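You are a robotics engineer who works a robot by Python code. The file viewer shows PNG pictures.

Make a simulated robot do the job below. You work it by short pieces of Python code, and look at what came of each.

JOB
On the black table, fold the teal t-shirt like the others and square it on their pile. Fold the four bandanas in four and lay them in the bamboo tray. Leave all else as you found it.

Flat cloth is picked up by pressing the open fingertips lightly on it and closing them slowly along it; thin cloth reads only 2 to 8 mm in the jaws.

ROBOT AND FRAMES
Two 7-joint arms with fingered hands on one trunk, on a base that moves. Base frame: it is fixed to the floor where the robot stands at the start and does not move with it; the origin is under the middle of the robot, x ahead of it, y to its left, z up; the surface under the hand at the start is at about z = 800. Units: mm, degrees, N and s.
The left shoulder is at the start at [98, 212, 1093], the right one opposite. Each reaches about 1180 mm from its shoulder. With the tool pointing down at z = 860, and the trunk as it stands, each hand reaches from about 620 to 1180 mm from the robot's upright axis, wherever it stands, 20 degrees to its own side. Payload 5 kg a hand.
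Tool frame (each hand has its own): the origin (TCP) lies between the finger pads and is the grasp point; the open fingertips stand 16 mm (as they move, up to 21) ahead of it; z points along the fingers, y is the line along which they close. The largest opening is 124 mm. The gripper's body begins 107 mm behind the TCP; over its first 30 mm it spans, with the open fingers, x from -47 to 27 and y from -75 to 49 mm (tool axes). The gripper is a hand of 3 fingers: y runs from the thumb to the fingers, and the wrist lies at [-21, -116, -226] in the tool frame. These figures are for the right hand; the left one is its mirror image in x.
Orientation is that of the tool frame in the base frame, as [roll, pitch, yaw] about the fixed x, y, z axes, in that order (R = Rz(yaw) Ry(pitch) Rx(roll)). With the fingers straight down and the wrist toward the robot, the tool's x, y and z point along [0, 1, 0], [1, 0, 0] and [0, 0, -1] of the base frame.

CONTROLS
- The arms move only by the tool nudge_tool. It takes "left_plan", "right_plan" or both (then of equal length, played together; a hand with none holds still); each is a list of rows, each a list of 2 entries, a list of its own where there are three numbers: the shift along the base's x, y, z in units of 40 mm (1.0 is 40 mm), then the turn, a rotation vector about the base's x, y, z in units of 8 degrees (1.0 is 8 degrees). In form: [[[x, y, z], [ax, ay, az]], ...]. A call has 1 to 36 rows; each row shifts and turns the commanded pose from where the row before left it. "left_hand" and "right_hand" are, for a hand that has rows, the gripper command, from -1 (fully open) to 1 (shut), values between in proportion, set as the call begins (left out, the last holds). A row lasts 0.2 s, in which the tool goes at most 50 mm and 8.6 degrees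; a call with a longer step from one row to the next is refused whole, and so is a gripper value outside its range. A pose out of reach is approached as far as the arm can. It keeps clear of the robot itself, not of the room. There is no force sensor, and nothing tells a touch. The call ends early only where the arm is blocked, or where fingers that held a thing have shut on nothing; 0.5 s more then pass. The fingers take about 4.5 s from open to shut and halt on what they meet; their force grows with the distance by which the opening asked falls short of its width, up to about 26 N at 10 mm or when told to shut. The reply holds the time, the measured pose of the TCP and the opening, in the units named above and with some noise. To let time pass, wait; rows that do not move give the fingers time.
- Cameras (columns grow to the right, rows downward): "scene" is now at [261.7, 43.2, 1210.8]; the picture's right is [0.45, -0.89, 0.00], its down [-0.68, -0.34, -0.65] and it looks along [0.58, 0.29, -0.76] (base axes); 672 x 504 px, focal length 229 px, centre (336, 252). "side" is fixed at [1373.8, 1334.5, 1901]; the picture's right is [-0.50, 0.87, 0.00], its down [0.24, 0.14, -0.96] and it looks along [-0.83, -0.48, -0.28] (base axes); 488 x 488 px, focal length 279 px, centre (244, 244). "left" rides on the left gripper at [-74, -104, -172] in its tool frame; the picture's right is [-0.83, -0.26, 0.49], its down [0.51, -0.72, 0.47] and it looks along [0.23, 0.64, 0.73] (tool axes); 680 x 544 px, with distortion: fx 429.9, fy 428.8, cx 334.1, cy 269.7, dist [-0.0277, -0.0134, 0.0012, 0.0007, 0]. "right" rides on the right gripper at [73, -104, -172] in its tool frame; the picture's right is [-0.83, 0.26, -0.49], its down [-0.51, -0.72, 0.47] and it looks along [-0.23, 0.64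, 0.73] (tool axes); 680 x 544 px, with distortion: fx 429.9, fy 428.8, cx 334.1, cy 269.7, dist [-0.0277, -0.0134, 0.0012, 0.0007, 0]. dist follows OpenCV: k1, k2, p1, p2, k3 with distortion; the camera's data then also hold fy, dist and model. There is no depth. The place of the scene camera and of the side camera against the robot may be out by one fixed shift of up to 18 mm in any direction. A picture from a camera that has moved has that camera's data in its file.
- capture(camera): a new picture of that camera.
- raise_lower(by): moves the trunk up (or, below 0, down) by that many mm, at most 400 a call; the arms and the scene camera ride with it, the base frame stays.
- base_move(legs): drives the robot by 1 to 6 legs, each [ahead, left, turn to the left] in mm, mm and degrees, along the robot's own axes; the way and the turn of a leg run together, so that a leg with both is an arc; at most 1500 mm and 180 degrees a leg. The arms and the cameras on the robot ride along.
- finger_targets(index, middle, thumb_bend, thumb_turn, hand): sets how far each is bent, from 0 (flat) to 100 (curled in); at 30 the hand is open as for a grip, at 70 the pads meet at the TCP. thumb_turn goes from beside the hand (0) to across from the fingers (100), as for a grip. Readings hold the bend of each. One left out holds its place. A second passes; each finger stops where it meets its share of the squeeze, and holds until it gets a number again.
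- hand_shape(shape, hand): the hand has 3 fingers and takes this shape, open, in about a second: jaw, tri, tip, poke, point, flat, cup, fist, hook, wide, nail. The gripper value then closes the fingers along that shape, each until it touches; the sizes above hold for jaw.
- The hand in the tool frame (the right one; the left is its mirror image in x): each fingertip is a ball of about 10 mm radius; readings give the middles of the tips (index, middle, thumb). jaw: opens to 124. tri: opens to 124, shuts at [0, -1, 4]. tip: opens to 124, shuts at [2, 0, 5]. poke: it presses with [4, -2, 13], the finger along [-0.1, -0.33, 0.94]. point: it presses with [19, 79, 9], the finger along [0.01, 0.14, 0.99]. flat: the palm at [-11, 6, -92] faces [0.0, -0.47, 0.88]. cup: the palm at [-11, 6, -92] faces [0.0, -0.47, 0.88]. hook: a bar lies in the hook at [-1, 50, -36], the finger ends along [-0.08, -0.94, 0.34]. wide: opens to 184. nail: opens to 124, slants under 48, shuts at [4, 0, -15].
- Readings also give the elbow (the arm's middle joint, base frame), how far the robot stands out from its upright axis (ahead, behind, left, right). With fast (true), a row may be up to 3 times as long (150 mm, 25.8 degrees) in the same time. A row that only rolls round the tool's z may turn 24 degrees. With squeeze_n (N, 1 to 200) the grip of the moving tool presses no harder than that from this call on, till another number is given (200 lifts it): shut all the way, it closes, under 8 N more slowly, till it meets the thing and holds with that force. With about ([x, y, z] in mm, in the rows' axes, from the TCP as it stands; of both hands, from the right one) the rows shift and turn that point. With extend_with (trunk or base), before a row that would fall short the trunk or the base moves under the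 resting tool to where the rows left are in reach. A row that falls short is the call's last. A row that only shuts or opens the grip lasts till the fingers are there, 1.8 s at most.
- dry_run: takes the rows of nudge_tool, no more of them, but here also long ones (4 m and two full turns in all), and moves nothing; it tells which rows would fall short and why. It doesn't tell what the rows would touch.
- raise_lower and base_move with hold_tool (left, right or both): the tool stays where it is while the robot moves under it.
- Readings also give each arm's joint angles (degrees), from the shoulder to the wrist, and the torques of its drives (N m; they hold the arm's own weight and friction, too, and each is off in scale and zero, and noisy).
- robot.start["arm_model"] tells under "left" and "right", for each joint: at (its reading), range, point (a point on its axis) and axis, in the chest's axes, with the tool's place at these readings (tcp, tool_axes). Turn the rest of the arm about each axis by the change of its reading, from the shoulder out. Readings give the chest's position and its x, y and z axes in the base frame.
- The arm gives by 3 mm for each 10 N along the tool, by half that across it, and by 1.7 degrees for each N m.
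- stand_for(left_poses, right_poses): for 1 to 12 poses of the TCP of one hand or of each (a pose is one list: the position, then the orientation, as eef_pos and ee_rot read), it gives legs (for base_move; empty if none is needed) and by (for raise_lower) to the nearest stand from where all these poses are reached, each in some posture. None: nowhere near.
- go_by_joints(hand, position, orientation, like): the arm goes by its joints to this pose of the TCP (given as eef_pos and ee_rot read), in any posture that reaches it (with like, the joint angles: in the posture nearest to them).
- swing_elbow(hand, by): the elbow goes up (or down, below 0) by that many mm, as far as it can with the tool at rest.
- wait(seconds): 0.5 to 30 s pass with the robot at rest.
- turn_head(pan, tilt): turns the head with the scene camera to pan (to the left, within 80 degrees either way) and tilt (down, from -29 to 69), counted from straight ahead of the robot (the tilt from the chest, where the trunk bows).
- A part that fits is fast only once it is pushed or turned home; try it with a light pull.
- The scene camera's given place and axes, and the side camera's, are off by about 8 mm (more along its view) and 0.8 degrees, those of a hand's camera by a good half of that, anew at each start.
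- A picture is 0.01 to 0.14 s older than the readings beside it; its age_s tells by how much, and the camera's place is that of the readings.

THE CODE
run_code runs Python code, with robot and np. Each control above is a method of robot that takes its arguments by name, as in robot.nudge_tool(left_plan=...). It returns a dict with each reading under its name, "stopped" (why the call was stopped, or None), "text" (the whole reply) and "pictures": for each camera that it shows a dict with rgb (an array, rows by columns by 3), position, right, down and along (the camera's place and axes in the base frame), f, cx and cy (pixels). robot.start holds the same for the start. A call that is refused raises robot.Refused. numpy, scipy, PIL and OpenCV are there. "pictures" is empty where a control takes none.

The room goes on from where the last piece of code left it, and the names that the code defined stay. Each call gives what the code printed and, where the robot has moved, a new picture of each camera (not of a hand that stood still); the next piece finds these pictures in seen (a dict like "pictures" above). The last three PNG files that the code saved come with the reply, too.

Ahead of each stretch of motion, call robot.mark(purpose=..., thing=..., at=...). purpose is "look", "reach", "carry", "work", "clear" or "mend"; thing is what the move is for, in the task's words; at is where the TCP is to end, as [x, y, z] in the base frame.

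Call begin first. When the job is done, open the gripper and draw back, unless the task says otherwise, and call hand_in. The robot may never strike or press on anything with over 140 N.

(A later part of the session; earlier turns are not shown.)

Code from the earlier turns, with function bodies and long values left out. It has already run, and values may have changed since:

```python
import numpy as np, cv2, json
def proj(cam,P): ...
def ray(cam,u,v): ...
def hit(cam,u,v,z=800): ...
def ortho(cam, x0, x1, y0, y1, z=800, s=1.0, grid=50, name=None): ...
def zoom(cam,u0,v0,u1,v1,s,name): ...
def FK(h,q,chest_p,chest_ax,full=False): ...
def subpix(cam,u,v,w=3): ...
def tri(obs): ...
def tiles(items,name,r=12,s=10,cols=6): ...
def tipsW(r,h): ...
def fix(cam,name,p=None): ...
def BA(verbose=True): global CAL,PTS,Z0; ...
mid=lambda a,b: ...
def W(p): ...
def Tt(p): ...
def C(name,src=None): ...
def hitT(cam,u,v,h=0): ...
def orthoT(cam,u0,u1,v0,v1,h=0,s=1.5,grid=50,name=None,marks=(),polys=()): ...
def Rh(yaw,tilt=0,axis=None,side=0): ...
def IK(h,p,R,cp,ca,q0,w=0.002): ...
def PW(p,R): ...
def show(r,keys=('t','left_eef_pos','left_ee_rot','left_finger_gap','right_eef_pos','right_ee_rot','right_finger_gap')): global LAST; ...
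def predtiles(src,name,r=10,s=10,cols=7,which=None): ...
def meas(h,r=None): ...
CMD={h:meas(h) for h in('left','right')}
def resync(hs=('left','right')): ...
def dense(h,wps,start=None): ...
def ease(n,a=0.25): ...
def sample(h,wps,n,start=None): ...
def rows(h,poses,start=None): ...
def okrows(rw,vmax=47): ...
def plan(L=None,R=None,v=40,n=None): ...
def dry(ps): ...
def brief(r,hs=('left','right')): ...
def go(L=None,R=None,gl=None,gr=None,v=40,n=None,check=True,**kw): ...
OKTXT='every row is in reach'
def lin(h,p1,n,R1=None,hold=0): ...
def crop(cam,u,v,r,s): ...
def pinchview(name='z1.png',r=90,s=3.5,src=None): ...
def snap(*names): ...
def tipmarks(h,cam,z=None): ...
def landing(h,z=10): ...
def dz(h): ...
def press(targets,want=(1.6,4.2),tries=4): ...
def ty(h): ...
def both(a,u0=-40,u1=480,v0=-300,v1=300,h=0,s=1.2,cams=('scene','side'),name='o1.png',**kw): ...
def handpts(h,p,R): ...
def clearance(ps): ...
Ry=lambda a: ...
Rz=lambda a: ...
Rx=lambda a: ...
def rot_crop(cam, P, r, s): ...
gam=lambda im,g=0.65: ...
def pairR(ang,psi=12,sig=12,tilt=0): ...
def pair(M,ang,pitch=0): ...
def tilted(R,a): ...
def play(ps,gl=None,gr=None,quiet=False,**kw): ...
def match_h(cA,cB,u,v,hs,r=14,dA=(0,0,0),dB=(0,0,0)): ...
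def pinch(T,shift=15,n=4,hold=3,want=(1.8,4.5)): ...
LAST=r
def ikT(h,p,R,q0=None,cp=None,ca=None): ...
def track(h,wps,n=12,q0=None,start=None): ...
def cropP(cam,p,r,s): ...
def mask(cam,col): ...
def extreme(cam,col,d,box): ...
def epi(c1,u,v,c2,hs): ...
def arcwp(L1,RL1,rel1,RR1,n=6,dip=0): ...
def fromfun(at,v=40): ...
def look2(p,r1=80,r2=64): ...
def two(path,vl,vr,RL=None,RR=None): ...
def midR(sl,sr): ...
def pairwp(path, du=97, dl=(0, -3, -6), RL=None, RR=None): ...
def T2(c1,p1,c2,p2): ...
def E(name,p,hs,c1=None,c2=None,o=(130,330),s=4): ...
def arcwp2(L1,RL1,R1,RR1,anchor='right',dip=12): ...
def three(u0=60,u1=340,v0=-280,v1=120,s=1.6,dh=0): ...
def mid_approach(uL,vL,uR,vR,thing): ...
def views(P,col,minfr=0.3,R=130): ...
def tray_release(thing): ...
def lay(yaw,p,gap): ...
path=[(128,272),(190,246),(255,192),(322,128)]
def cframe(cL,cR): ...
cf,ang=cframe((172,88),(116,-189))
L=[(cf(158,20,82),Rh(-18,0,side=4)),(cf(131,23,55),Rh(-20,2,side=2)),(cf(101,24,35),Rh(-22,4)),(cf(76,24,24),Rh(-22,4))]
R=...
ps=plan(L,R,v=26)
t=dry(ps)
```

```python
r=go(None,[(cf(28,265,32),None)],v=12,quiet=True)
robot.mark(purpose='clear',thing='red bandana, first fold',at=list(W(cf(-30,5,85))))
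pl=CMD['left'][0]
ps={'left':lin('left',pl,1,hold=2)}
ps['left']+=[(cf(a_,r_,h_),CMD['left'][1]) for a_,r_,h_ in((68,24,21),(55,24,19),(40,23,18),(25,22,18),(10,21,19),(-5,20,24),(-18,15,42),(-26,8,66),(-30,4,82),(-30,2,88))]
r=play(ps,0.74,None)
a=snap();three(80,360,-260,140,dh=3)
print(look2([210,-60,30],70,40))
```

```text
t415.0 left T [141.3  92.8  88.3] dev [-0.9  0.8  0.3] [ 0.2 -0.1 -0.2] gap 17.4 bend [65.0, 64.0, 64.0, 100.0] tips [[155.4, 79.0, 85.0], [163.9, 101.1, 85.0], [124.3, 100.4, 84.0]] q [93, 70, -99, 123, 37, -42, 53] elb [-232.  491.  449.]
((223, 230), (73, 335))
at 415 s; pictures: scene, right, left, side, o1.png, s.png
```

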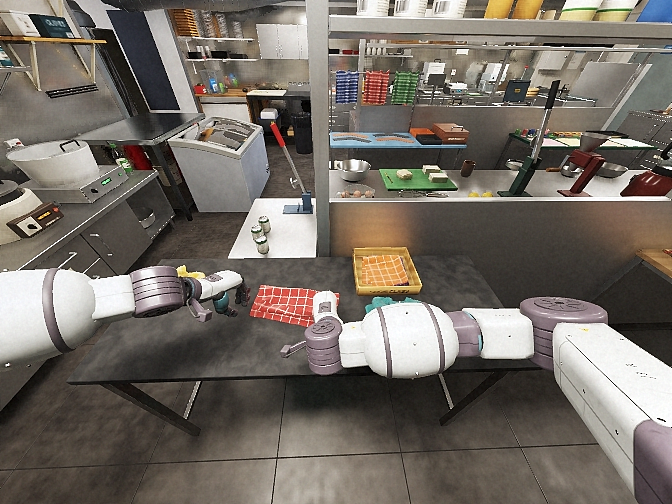

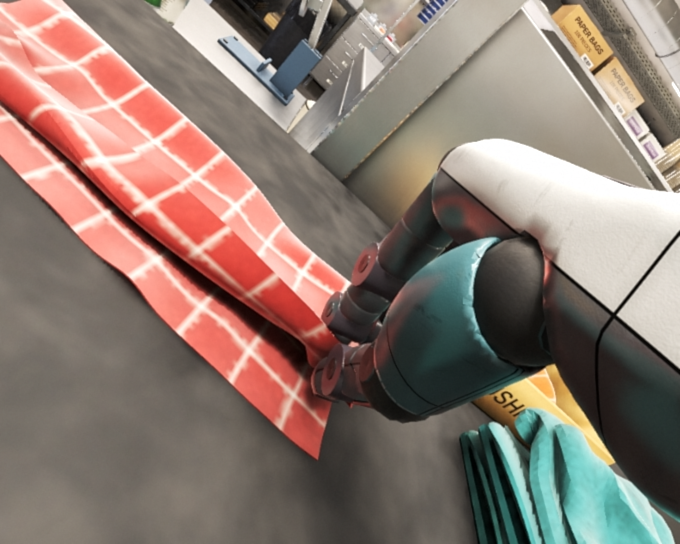

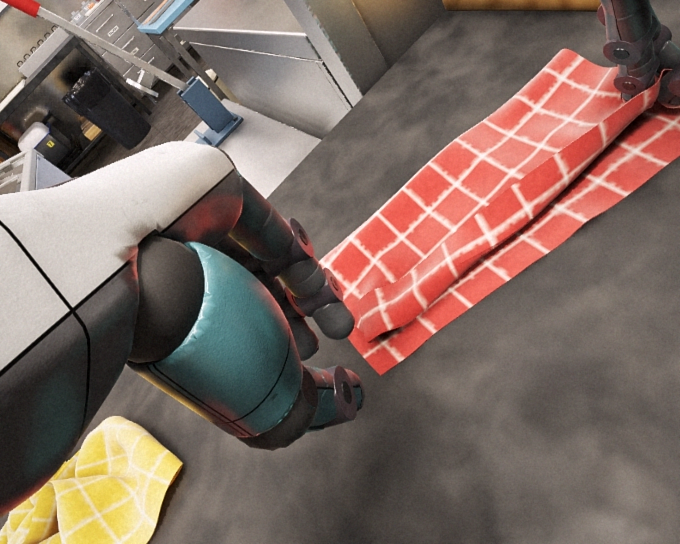

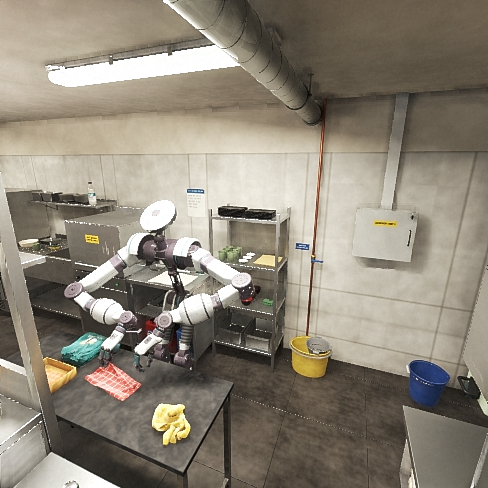

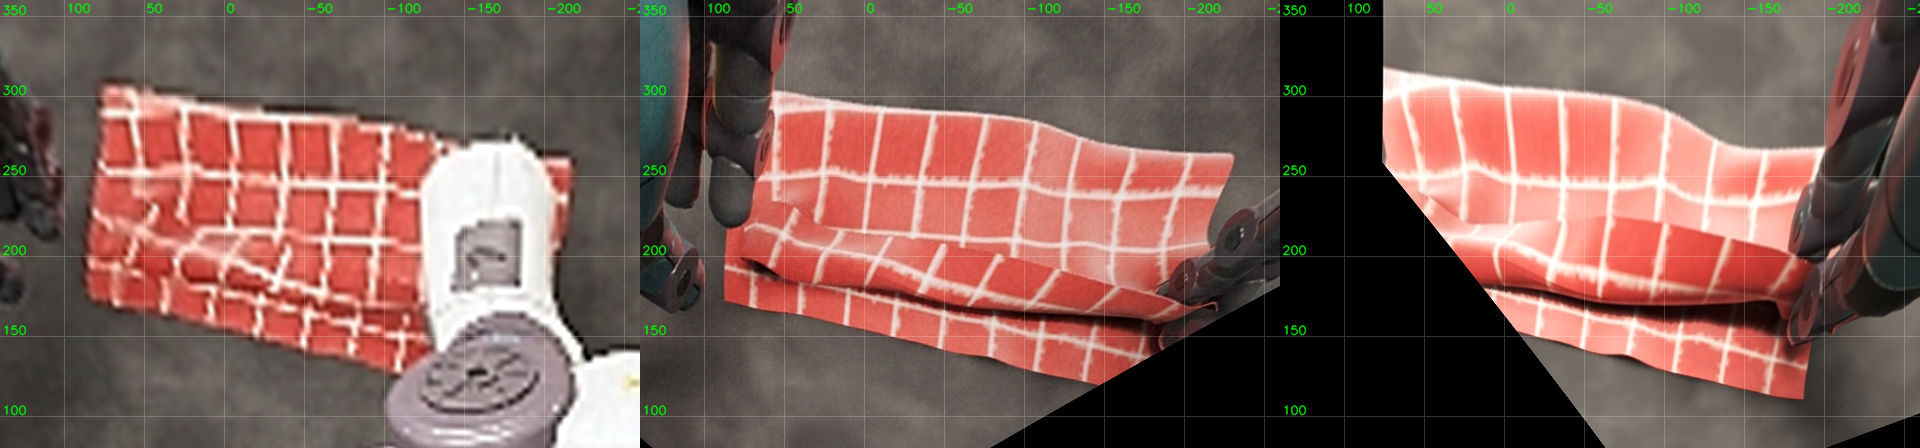

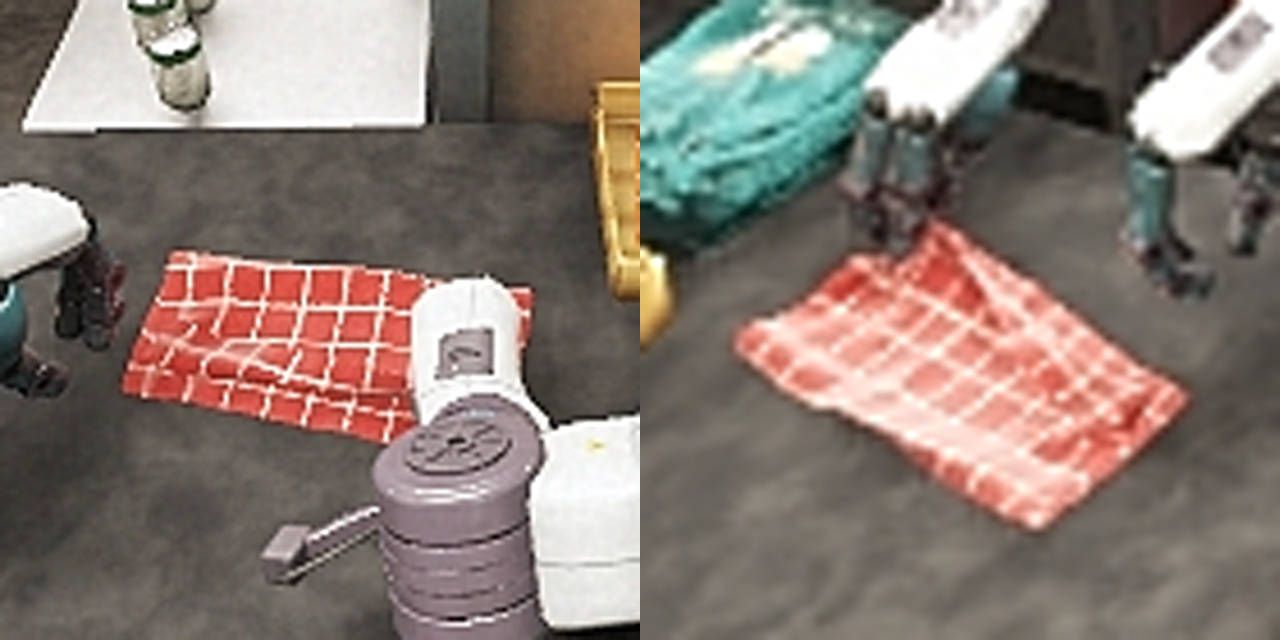

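```python
Rp=Rh(-40,0)
off=(Rp@np.array([3.5,48,0]))
def fm(a_,r_,h_): return cf(a_,r_,h_)-off*[1,1,0]
L=[(fm(70,100,75),Rp),(fm(82,128,48),None),(fm(80,130,18),None)]
ps=plan(L,None,v=26)
ps['left']+=[(fm(*q),Rp) for q in((70,130,16.5),(56,128,16.5),(43,123,16.5),(32,113,16.5),(25,98,16.5),(21,80,16.5),(18,60,16.5),(16,40,16.5),(14,20,16.5),(12,0,17),(10,-18,22),(8,-28,42),(8,-30,68),(8,-30,85))]
print(clearance(ps));assert min(clearance(ps))>10
t=dry(ps);assert t.lower().startswith(OKTXT),t
robot.mark(purpose='work',thing='turn the red bandana\'s rolled edge flat',at=list(W(ps['left'][-4][0])))
n=len(ps['left'])-14
r=play({'left':ps['left'][:n-2]},-0.2,None,quiet=True)
print(r['left_finger_gap'])
if r['left_finger_gap']<68: r=play({'left':lin('left',CMD['left'][0],1,hold=2)},quiet=True);print(r['left_finger_gap'])
a=snap('left');orthoT(C('left',a),100,300,-160,120,h=0,s=3,grid=20,marks=[fm(80,130,0)[:2]+(Rp@np.array(x))[:2] for x in([-9,48,0],[16,48,0],[0,-48,0])],name='o1.png')
rest=ps['left'][n-2:]
```

```text
[136, 129, 122, 116, 104, 83, 72, 64, 59, 53, 50, 51, 59, 72, 89, 108, 128, 147, 167, 186, 201, 211, 218]
71.5
at 417 s; pictures: scene, left, side, o1.png
```

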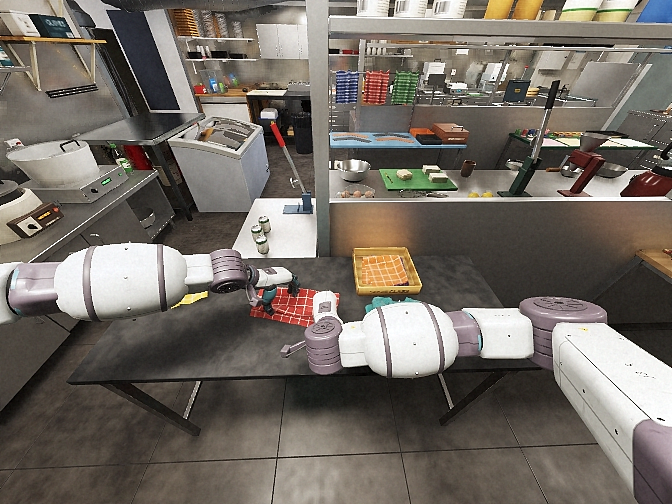

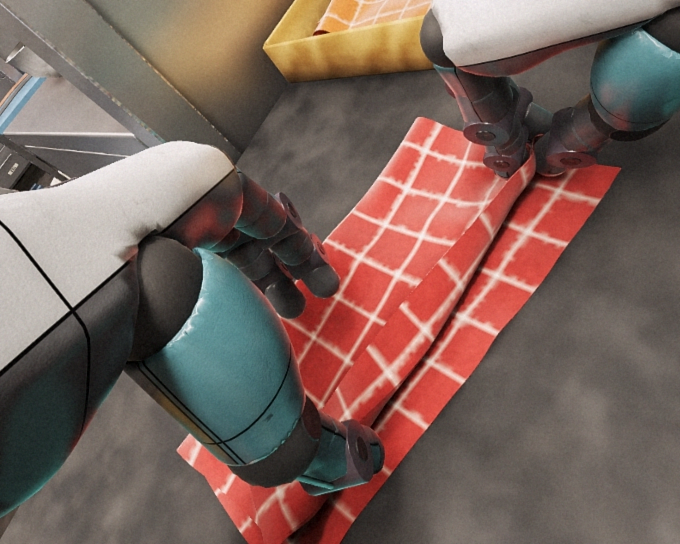

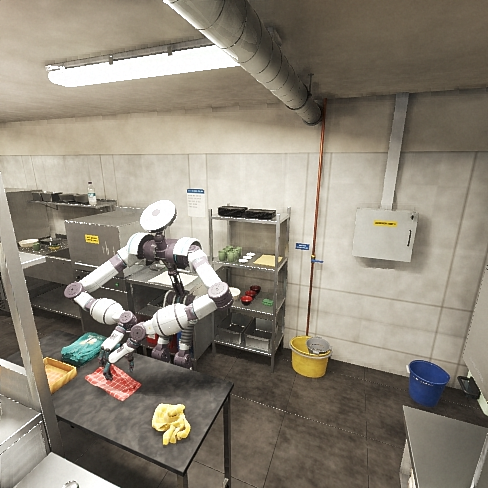

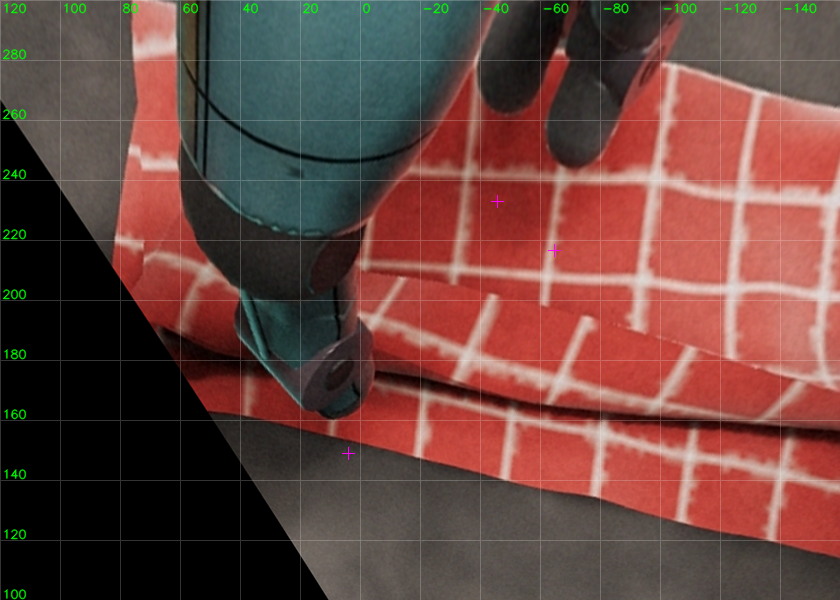

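```python
r=play({'left':rest})
a=snap();three(80,360,-260,140,dh=3)
print(look2([210,-60,30],70,40))
```

```text
t420.5 left T [146.8 144.4  85. ] dev [-0.   0.4  0. ] [ 0.  -0.3  0.1] gap 71.5 bend [46.0, 46.0, 48.0, 100.0] tips [[176.6, 108.8, 79.8], [193.4, 125.9, 79.8], [111.0, 176.2, 82.2]] q [104, 72, -110, 114, 71, -31, 10] elb [-241.  498.  484.]
((223, 230), (73, 335))
at 420 s; pictures: scene, left, side, o1.png, s.png
```

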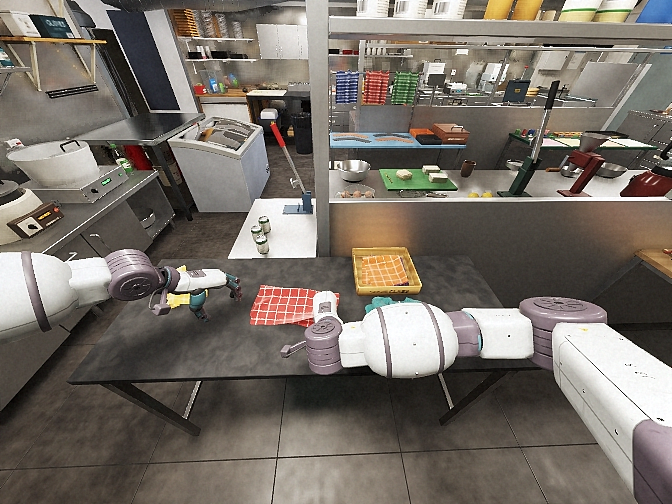

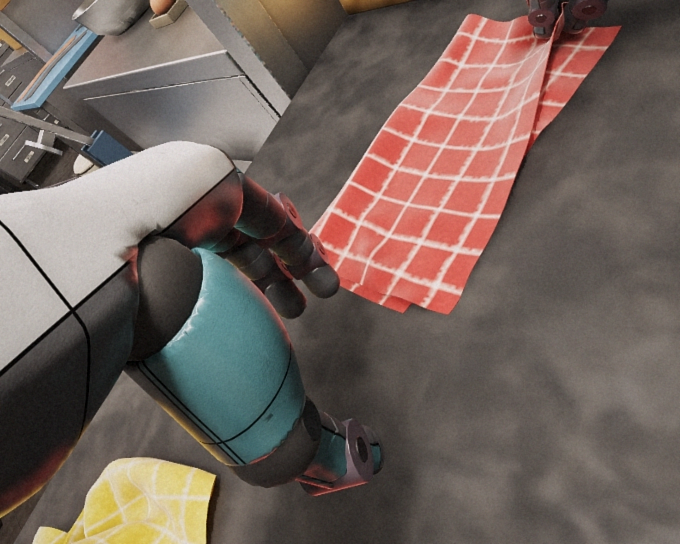

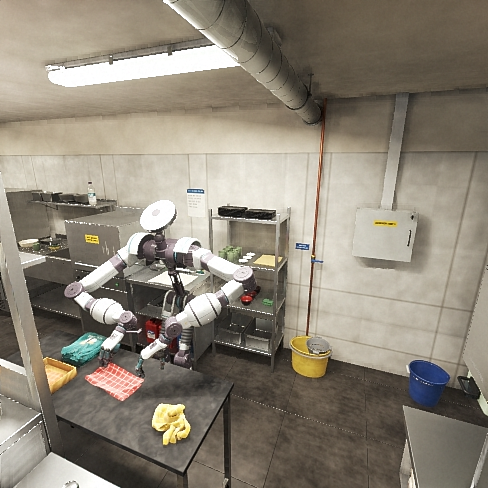

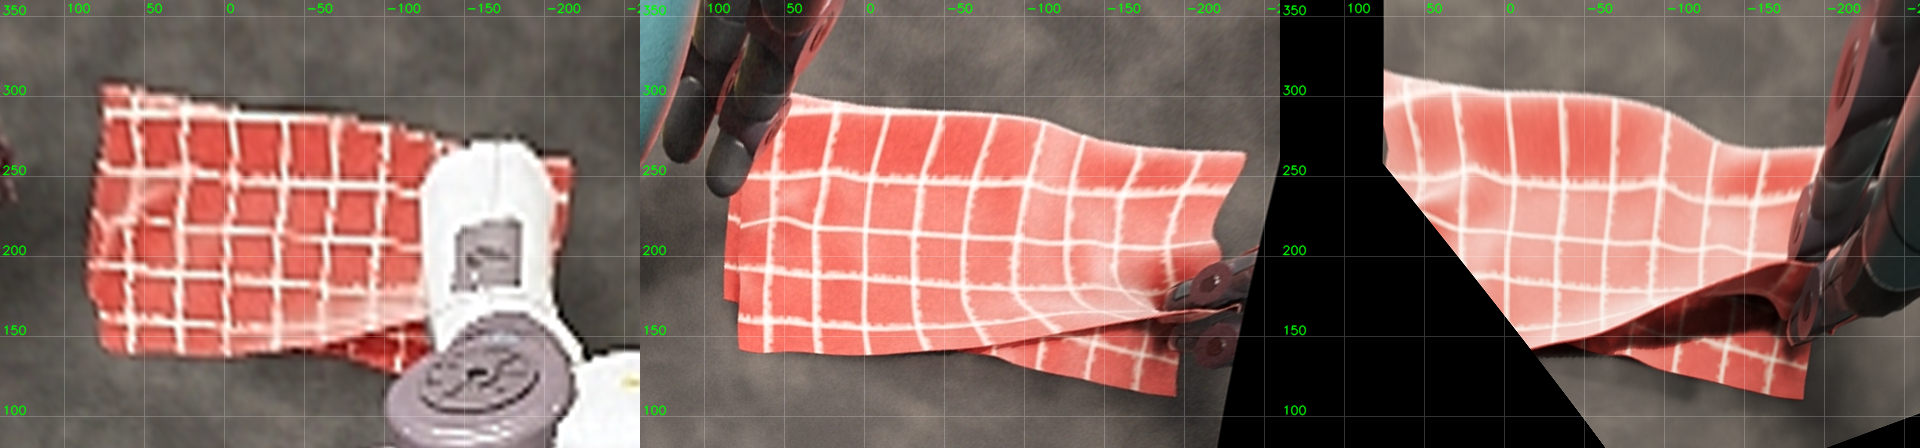

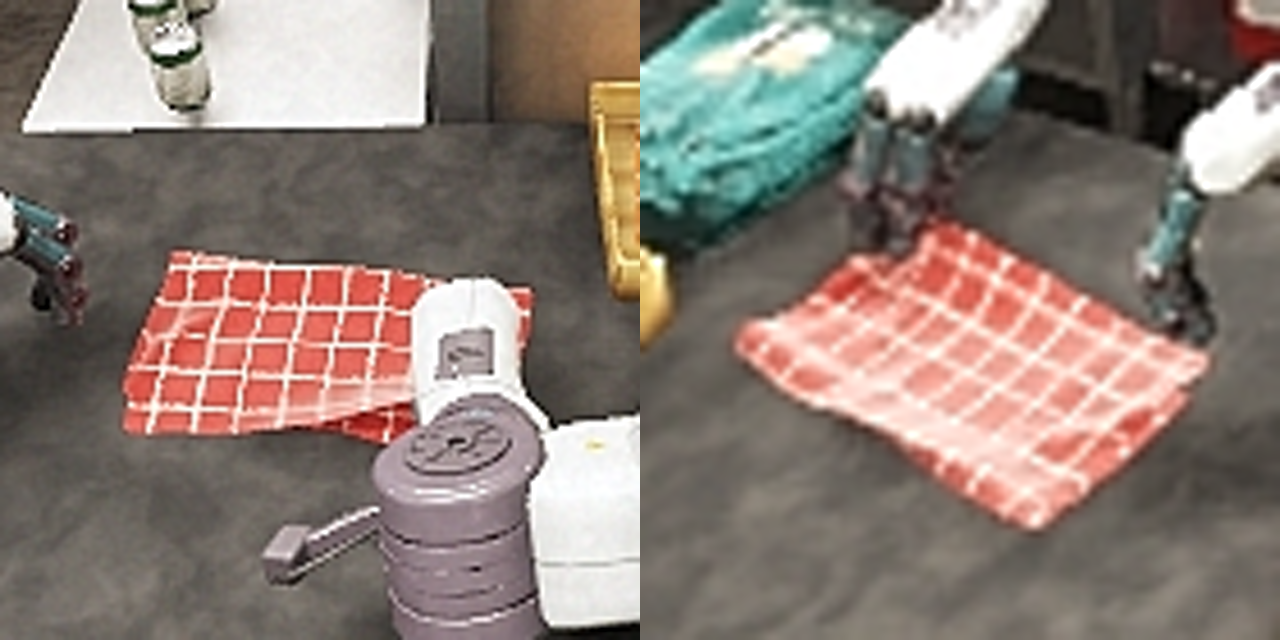

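```python
Rs=Rh(-8,-9)
tp=np.array(LAST['left_fingertips']);fmid=(tp[0]+tp[1])/2;o_=Rs@fmid;print(o_,Rs@tp[2])
def fp(u,v,z): return np.array([u,v,z],float)-o_      # z: height of the fingertip centres (told)
robot.mark(purpose='work',thing='align the red bandana\'s corners',at=list(W(fp(168,68,6))))
ps=plan([(fp(150,75,50),Rs),(fp(147,56,22),None)],None,v=26)
print(clearance(ps),clearance({'left':[(fp(168,68,6),Rs)],'right':[(np.array([134,-165,32.]),CMD['right'][1])]}))
t=dry(ps);assert t.lower().startswith(OKTXT),t
r=play(ps)
a=snap('left');orthoT(C('left',a),110,230,-20,120,h=-4,s=5,grid=20,marks=landing('left'),name='o1.png');
```

```text
[ 45.33429286  -2.48348321 -12.58180042] [-46.95997258   8.01355235   4.90957774]
[209, 186, 162, 136, 111, 83, 66] [69]
t422.4 left T [101.6  59.1  34.5] dev [-0.   0.6 -0.1] [ 0.1 -0.  -0. ] gap 71.5 bend [46.0, 46.0, 48.0, 100.0] tips [[144.4, 44.9, 22.1], [149.6, 68.3, 21.7], [54.7, 67.1, 39.4]] q [95, 61, -106, 122, 39, -58, 71] elb [-166.  455.  439.]
at 422 s; pictures: scene, left, side, o1.png
```

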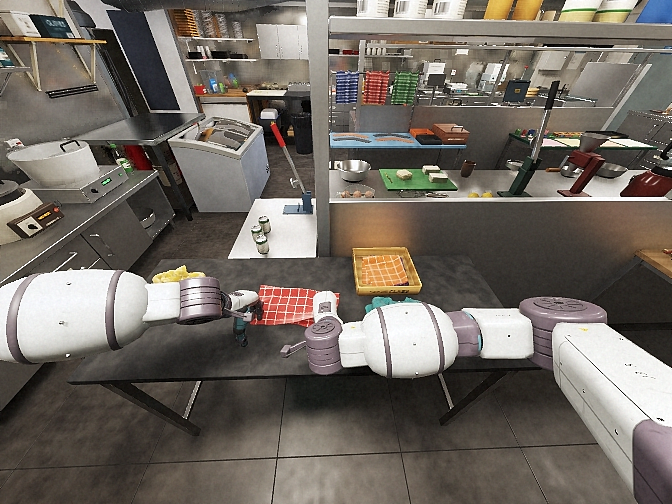

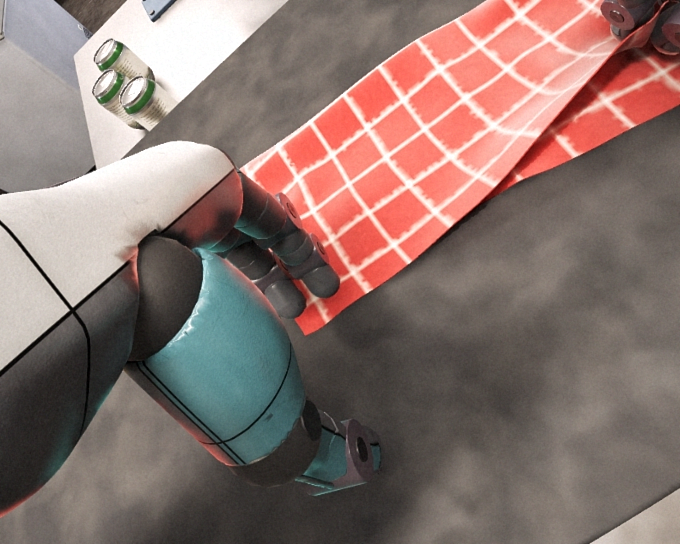

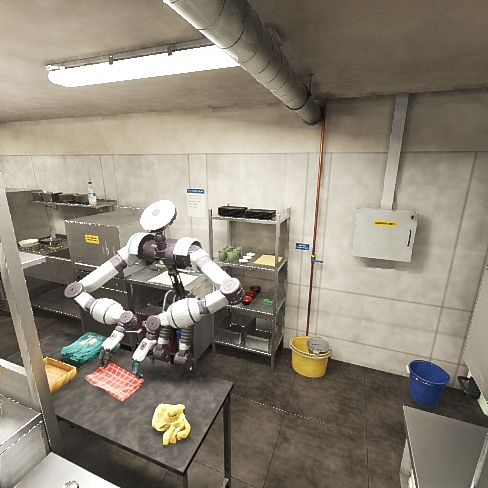

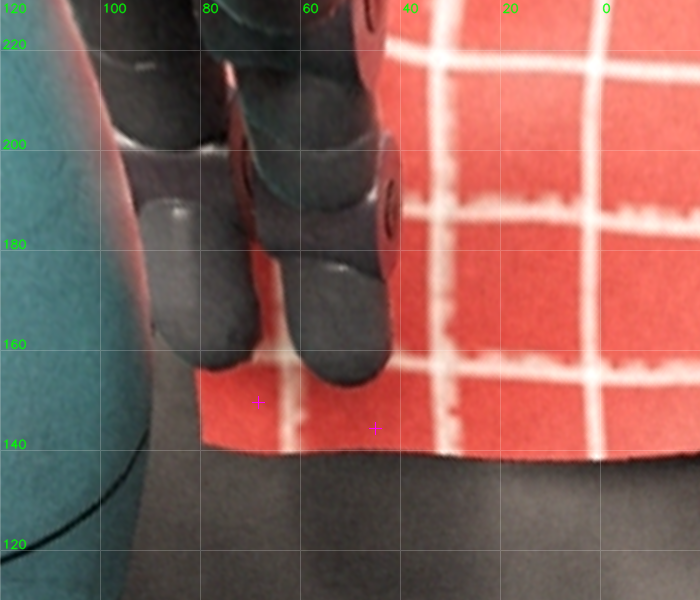

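```python
r=press({'left':(fp(148,57,5.3),Rs)},want=(1.0,3.2))
p0=CMD['left'][0];pr=CMD['right'][0]
ps={'left':lin('left',p0+[22,11,0],4)+[(p0+[22,11,8],Rs),(p0+[20,12,25],Rs),(p0+[16,14,50],Rs),(p0+[12,16,66],Rs)],'right':lin('right',pr+[-12,11,0],4,hold=4)}
r=play(ps)
a=snap();three(80,360,-260,140,dh=3)
print(look2([210,-60,30],70,40))
```

```text
{'left': (np.float64(17.9), np.float64(0.5))}
{'left': (np.float64(15.6), np.float64(2.3))}
t423.6 left T [103.2  59.9  17.9] dev [0.5 0.4 2.3] [ 0.1 -0.2 -0. ] gap 71.8 bend [46.0, 46.0, 48.0, 100.0] tips [[146.0, 45.7, 5.7], [149.8, 69.6, 5.8], [56.2, 67.9, 22.6]] q [93, 60, -106, 121, 38, -57, 72] elb [-165.  452.  430.]
t425.7 left T [114.4  75.8  81.9] dev [-0.3  0.3  0.3] [ 0.1 -0.1 -0. ] gap 73.9 bend [46.0, 46.0, 47.0, 100.0] tips [[158.4, 60.8, 70.1], [161.5, 84.1, 70.1], [67.4, 83.8, 86.7]] q [99, 63, -105, 124, 46, -59, 66] elb [-180.  467.  460.]
t425.7 right T [ 135.1 -165.1   32.1] dev [0.2 1.2 0.1] [-0.2 -0.3 -0. ] gap 0.0 bend [67.0, 72.0, 70.0, 100.0] tips [[143.9, -157.0, 28.1], [136.1, -179.8, 30.5], [126.4, -166.5, 23.1]] q [76, 32, -98, 120, -4, -94, 89] elb [ -65. -593.  277.]
((223, 230), (73, 335))
at 426 s; pictures: scene, right, left, side, o1.png, s.png
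```

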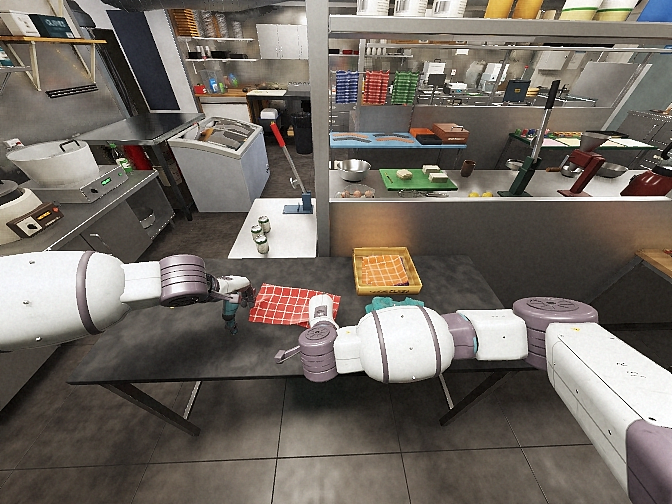

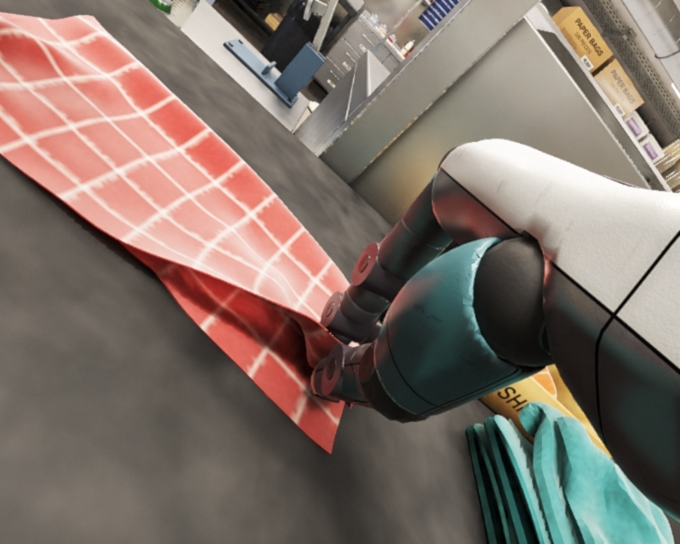

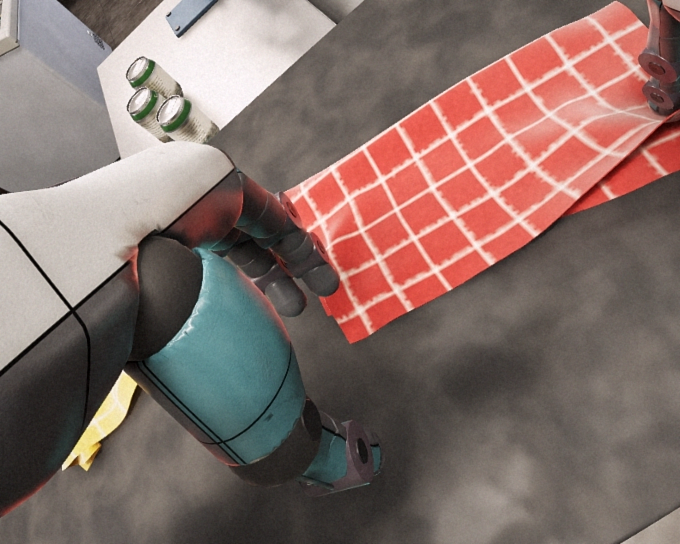

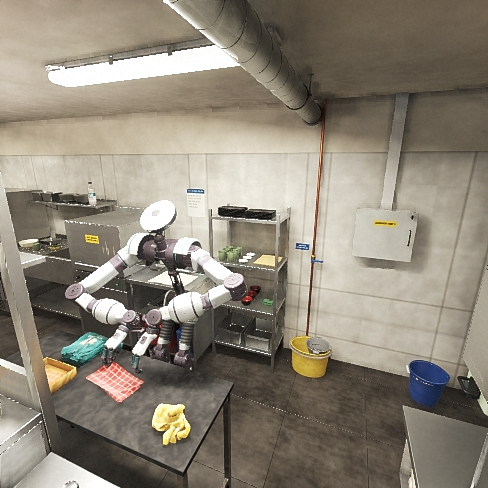

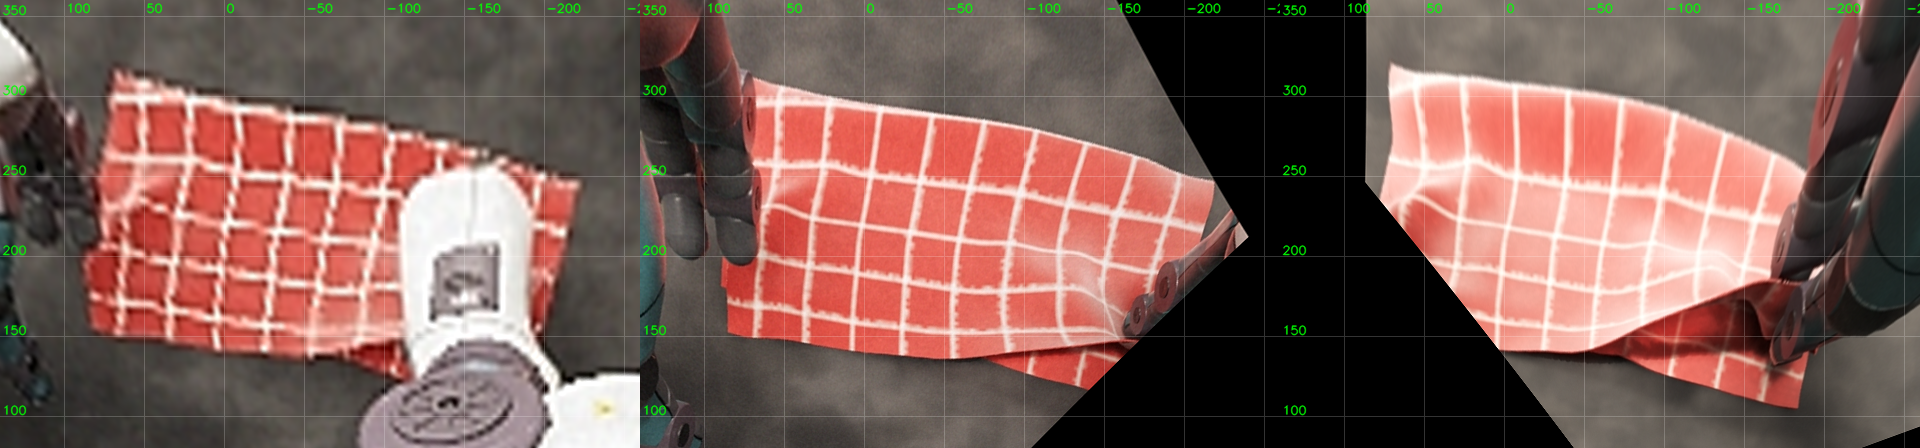

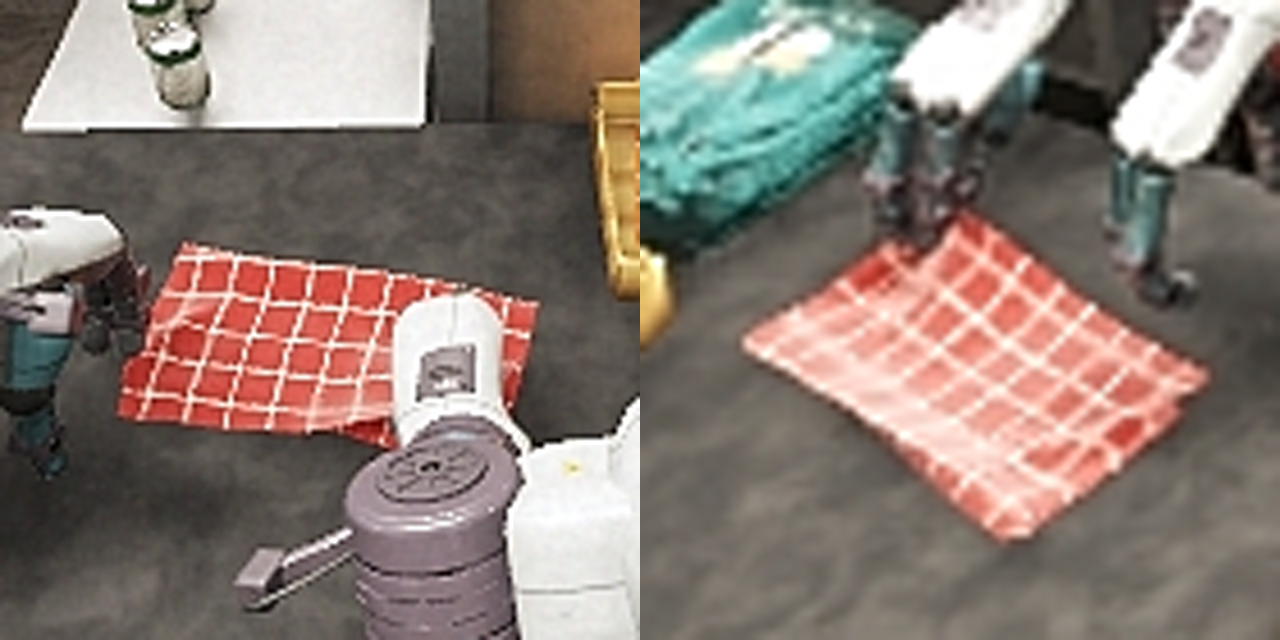

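```python
robot.mark(purpose='mend',thing='red bandana, take the top left corner again',at=list(W(np.array([188,62,25.]))))
Rt=Rh(-14,30)
ps=plan([(np.array([118,20,80.]),Rt)],[(np.array([165,-152,92.]),Rh(3,12,side=-10))],v=24)
print(clearance(ps));assert min(clearance(ps))>10;t=dry(ps);assert t.lower().startswith(OKTXT),t
r=play(ps,0.5,None)
a=snap();cl,cr,cs,cd=[C(n,a) for n in('left','right','scene','side')]
three(80,360,-260,140,dh=0)
print(look2([210,-60,30],70,40))
```

```text
[95, 63, 40, 37, 52, 48]
t427.5 left T [117.8  20.5  80.7] dev [-0.2  0.5  0.7] [ 0.3 -0.2 -0.1] gap 31.4 bend [60.0, 60.0, 60.0, 100.0] tips [[139.3, 5.7, 88.5], [145.0, 29.2, 88.9], [98.1, 25.1, 65.3]] q [78, 66, -102, 131, -23, -55, 98] elb [-227.  475.  388.]
t427.5 right T [ 165.5 -151.    92.7] dev [0.5 1.  0.7] [-0.  -0.2 -0.1] gap 0.0 bend [67.0, 72.0, 70.0, 100.0] tips [[173.6, -142.9, 87.4], [166.2, -165.7, 91.0], [155.6, -152.4, 85.0]] q [82, 31, -91, 119, 12, -94, 82] elb [ -36. -580.  315.]
((223, 230), (73, 335))
at 428 s; pictures: scene, right, left, side, o1.png, s.png
```

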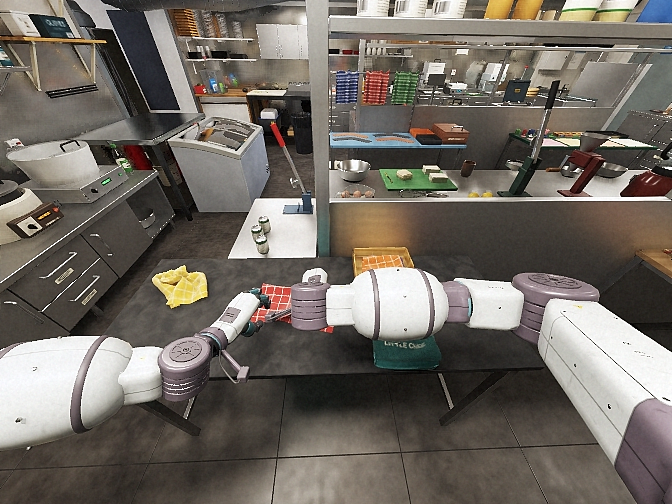

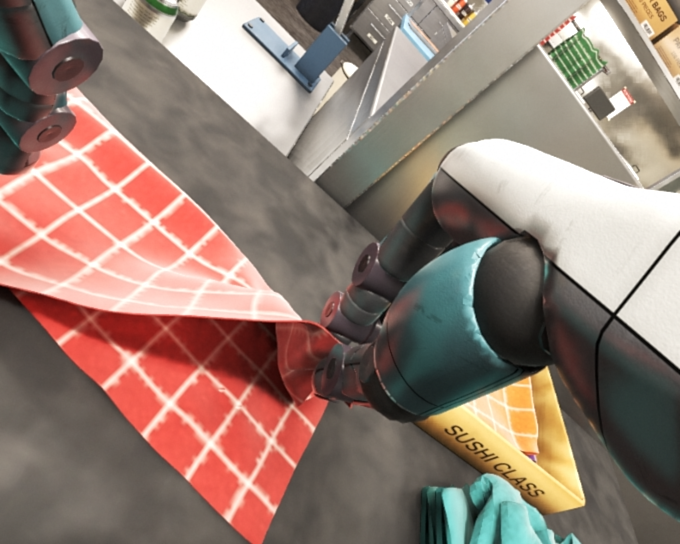

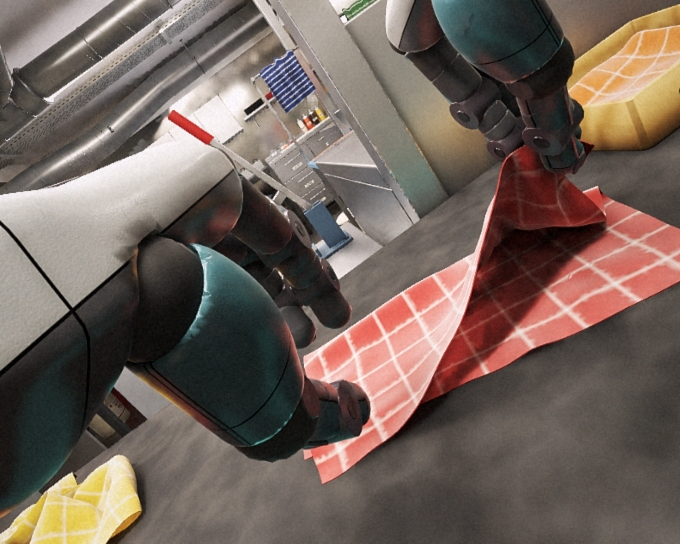

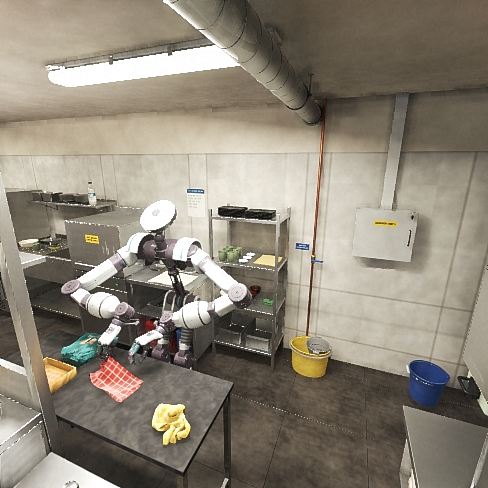

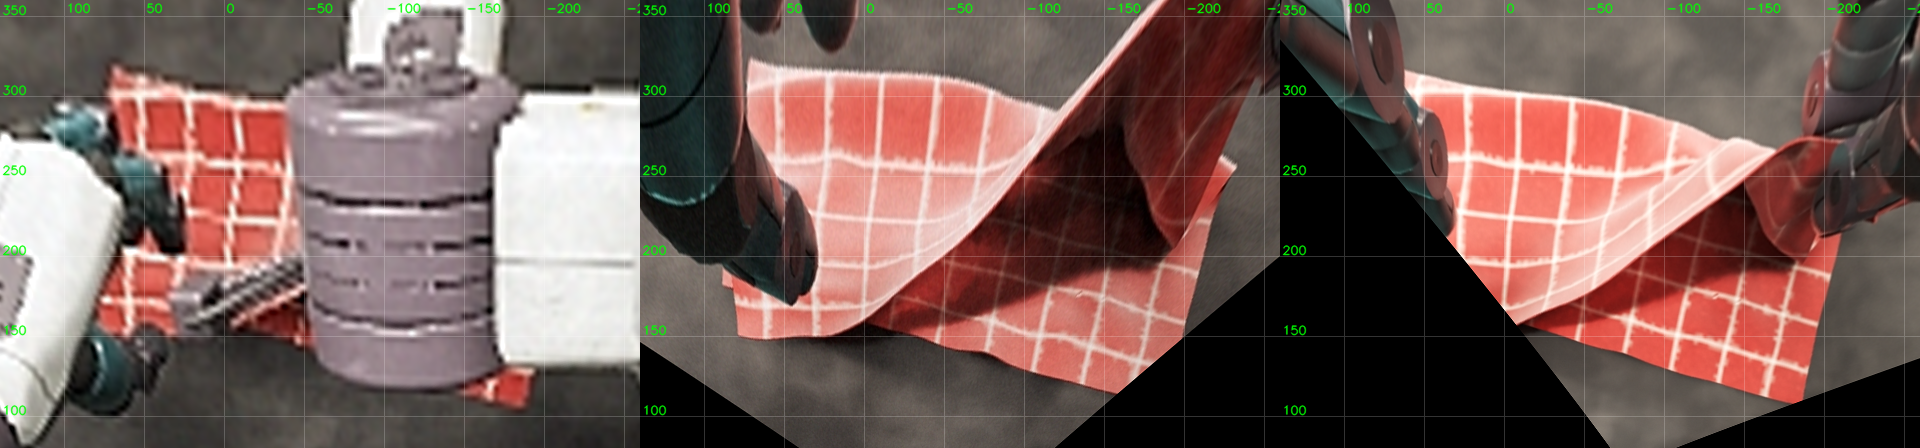

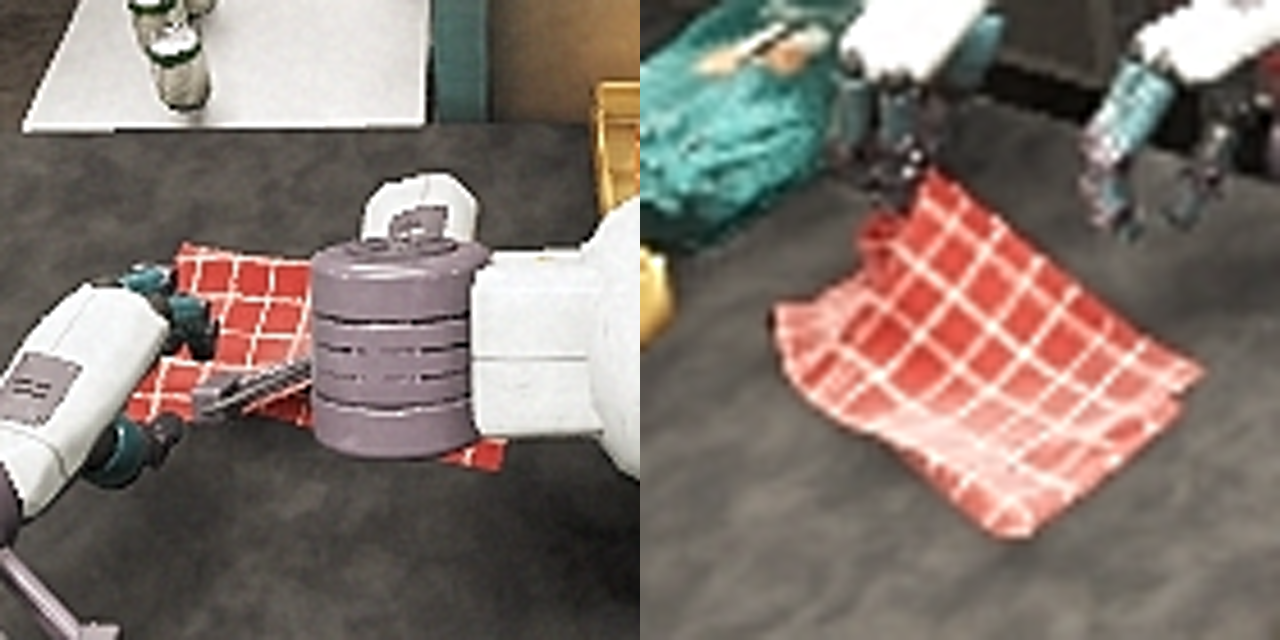

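```python
import inspect
a=snap('left','right','scene','side')
print({h:(np.round(CMD[h][0],1)) for h in CMD})
from PIL import Image
for k in ['left','right','scene']:
    Image.fromarray(a[k]['rgb']).save(f'{k}_now.png')
```

```text
{'left': array([118.,  20.,  80.]), 'right': array([ 165., -152.,   92.])}
at 428 s; pictures: left_now.png, right_now.png, scene_now.png
```

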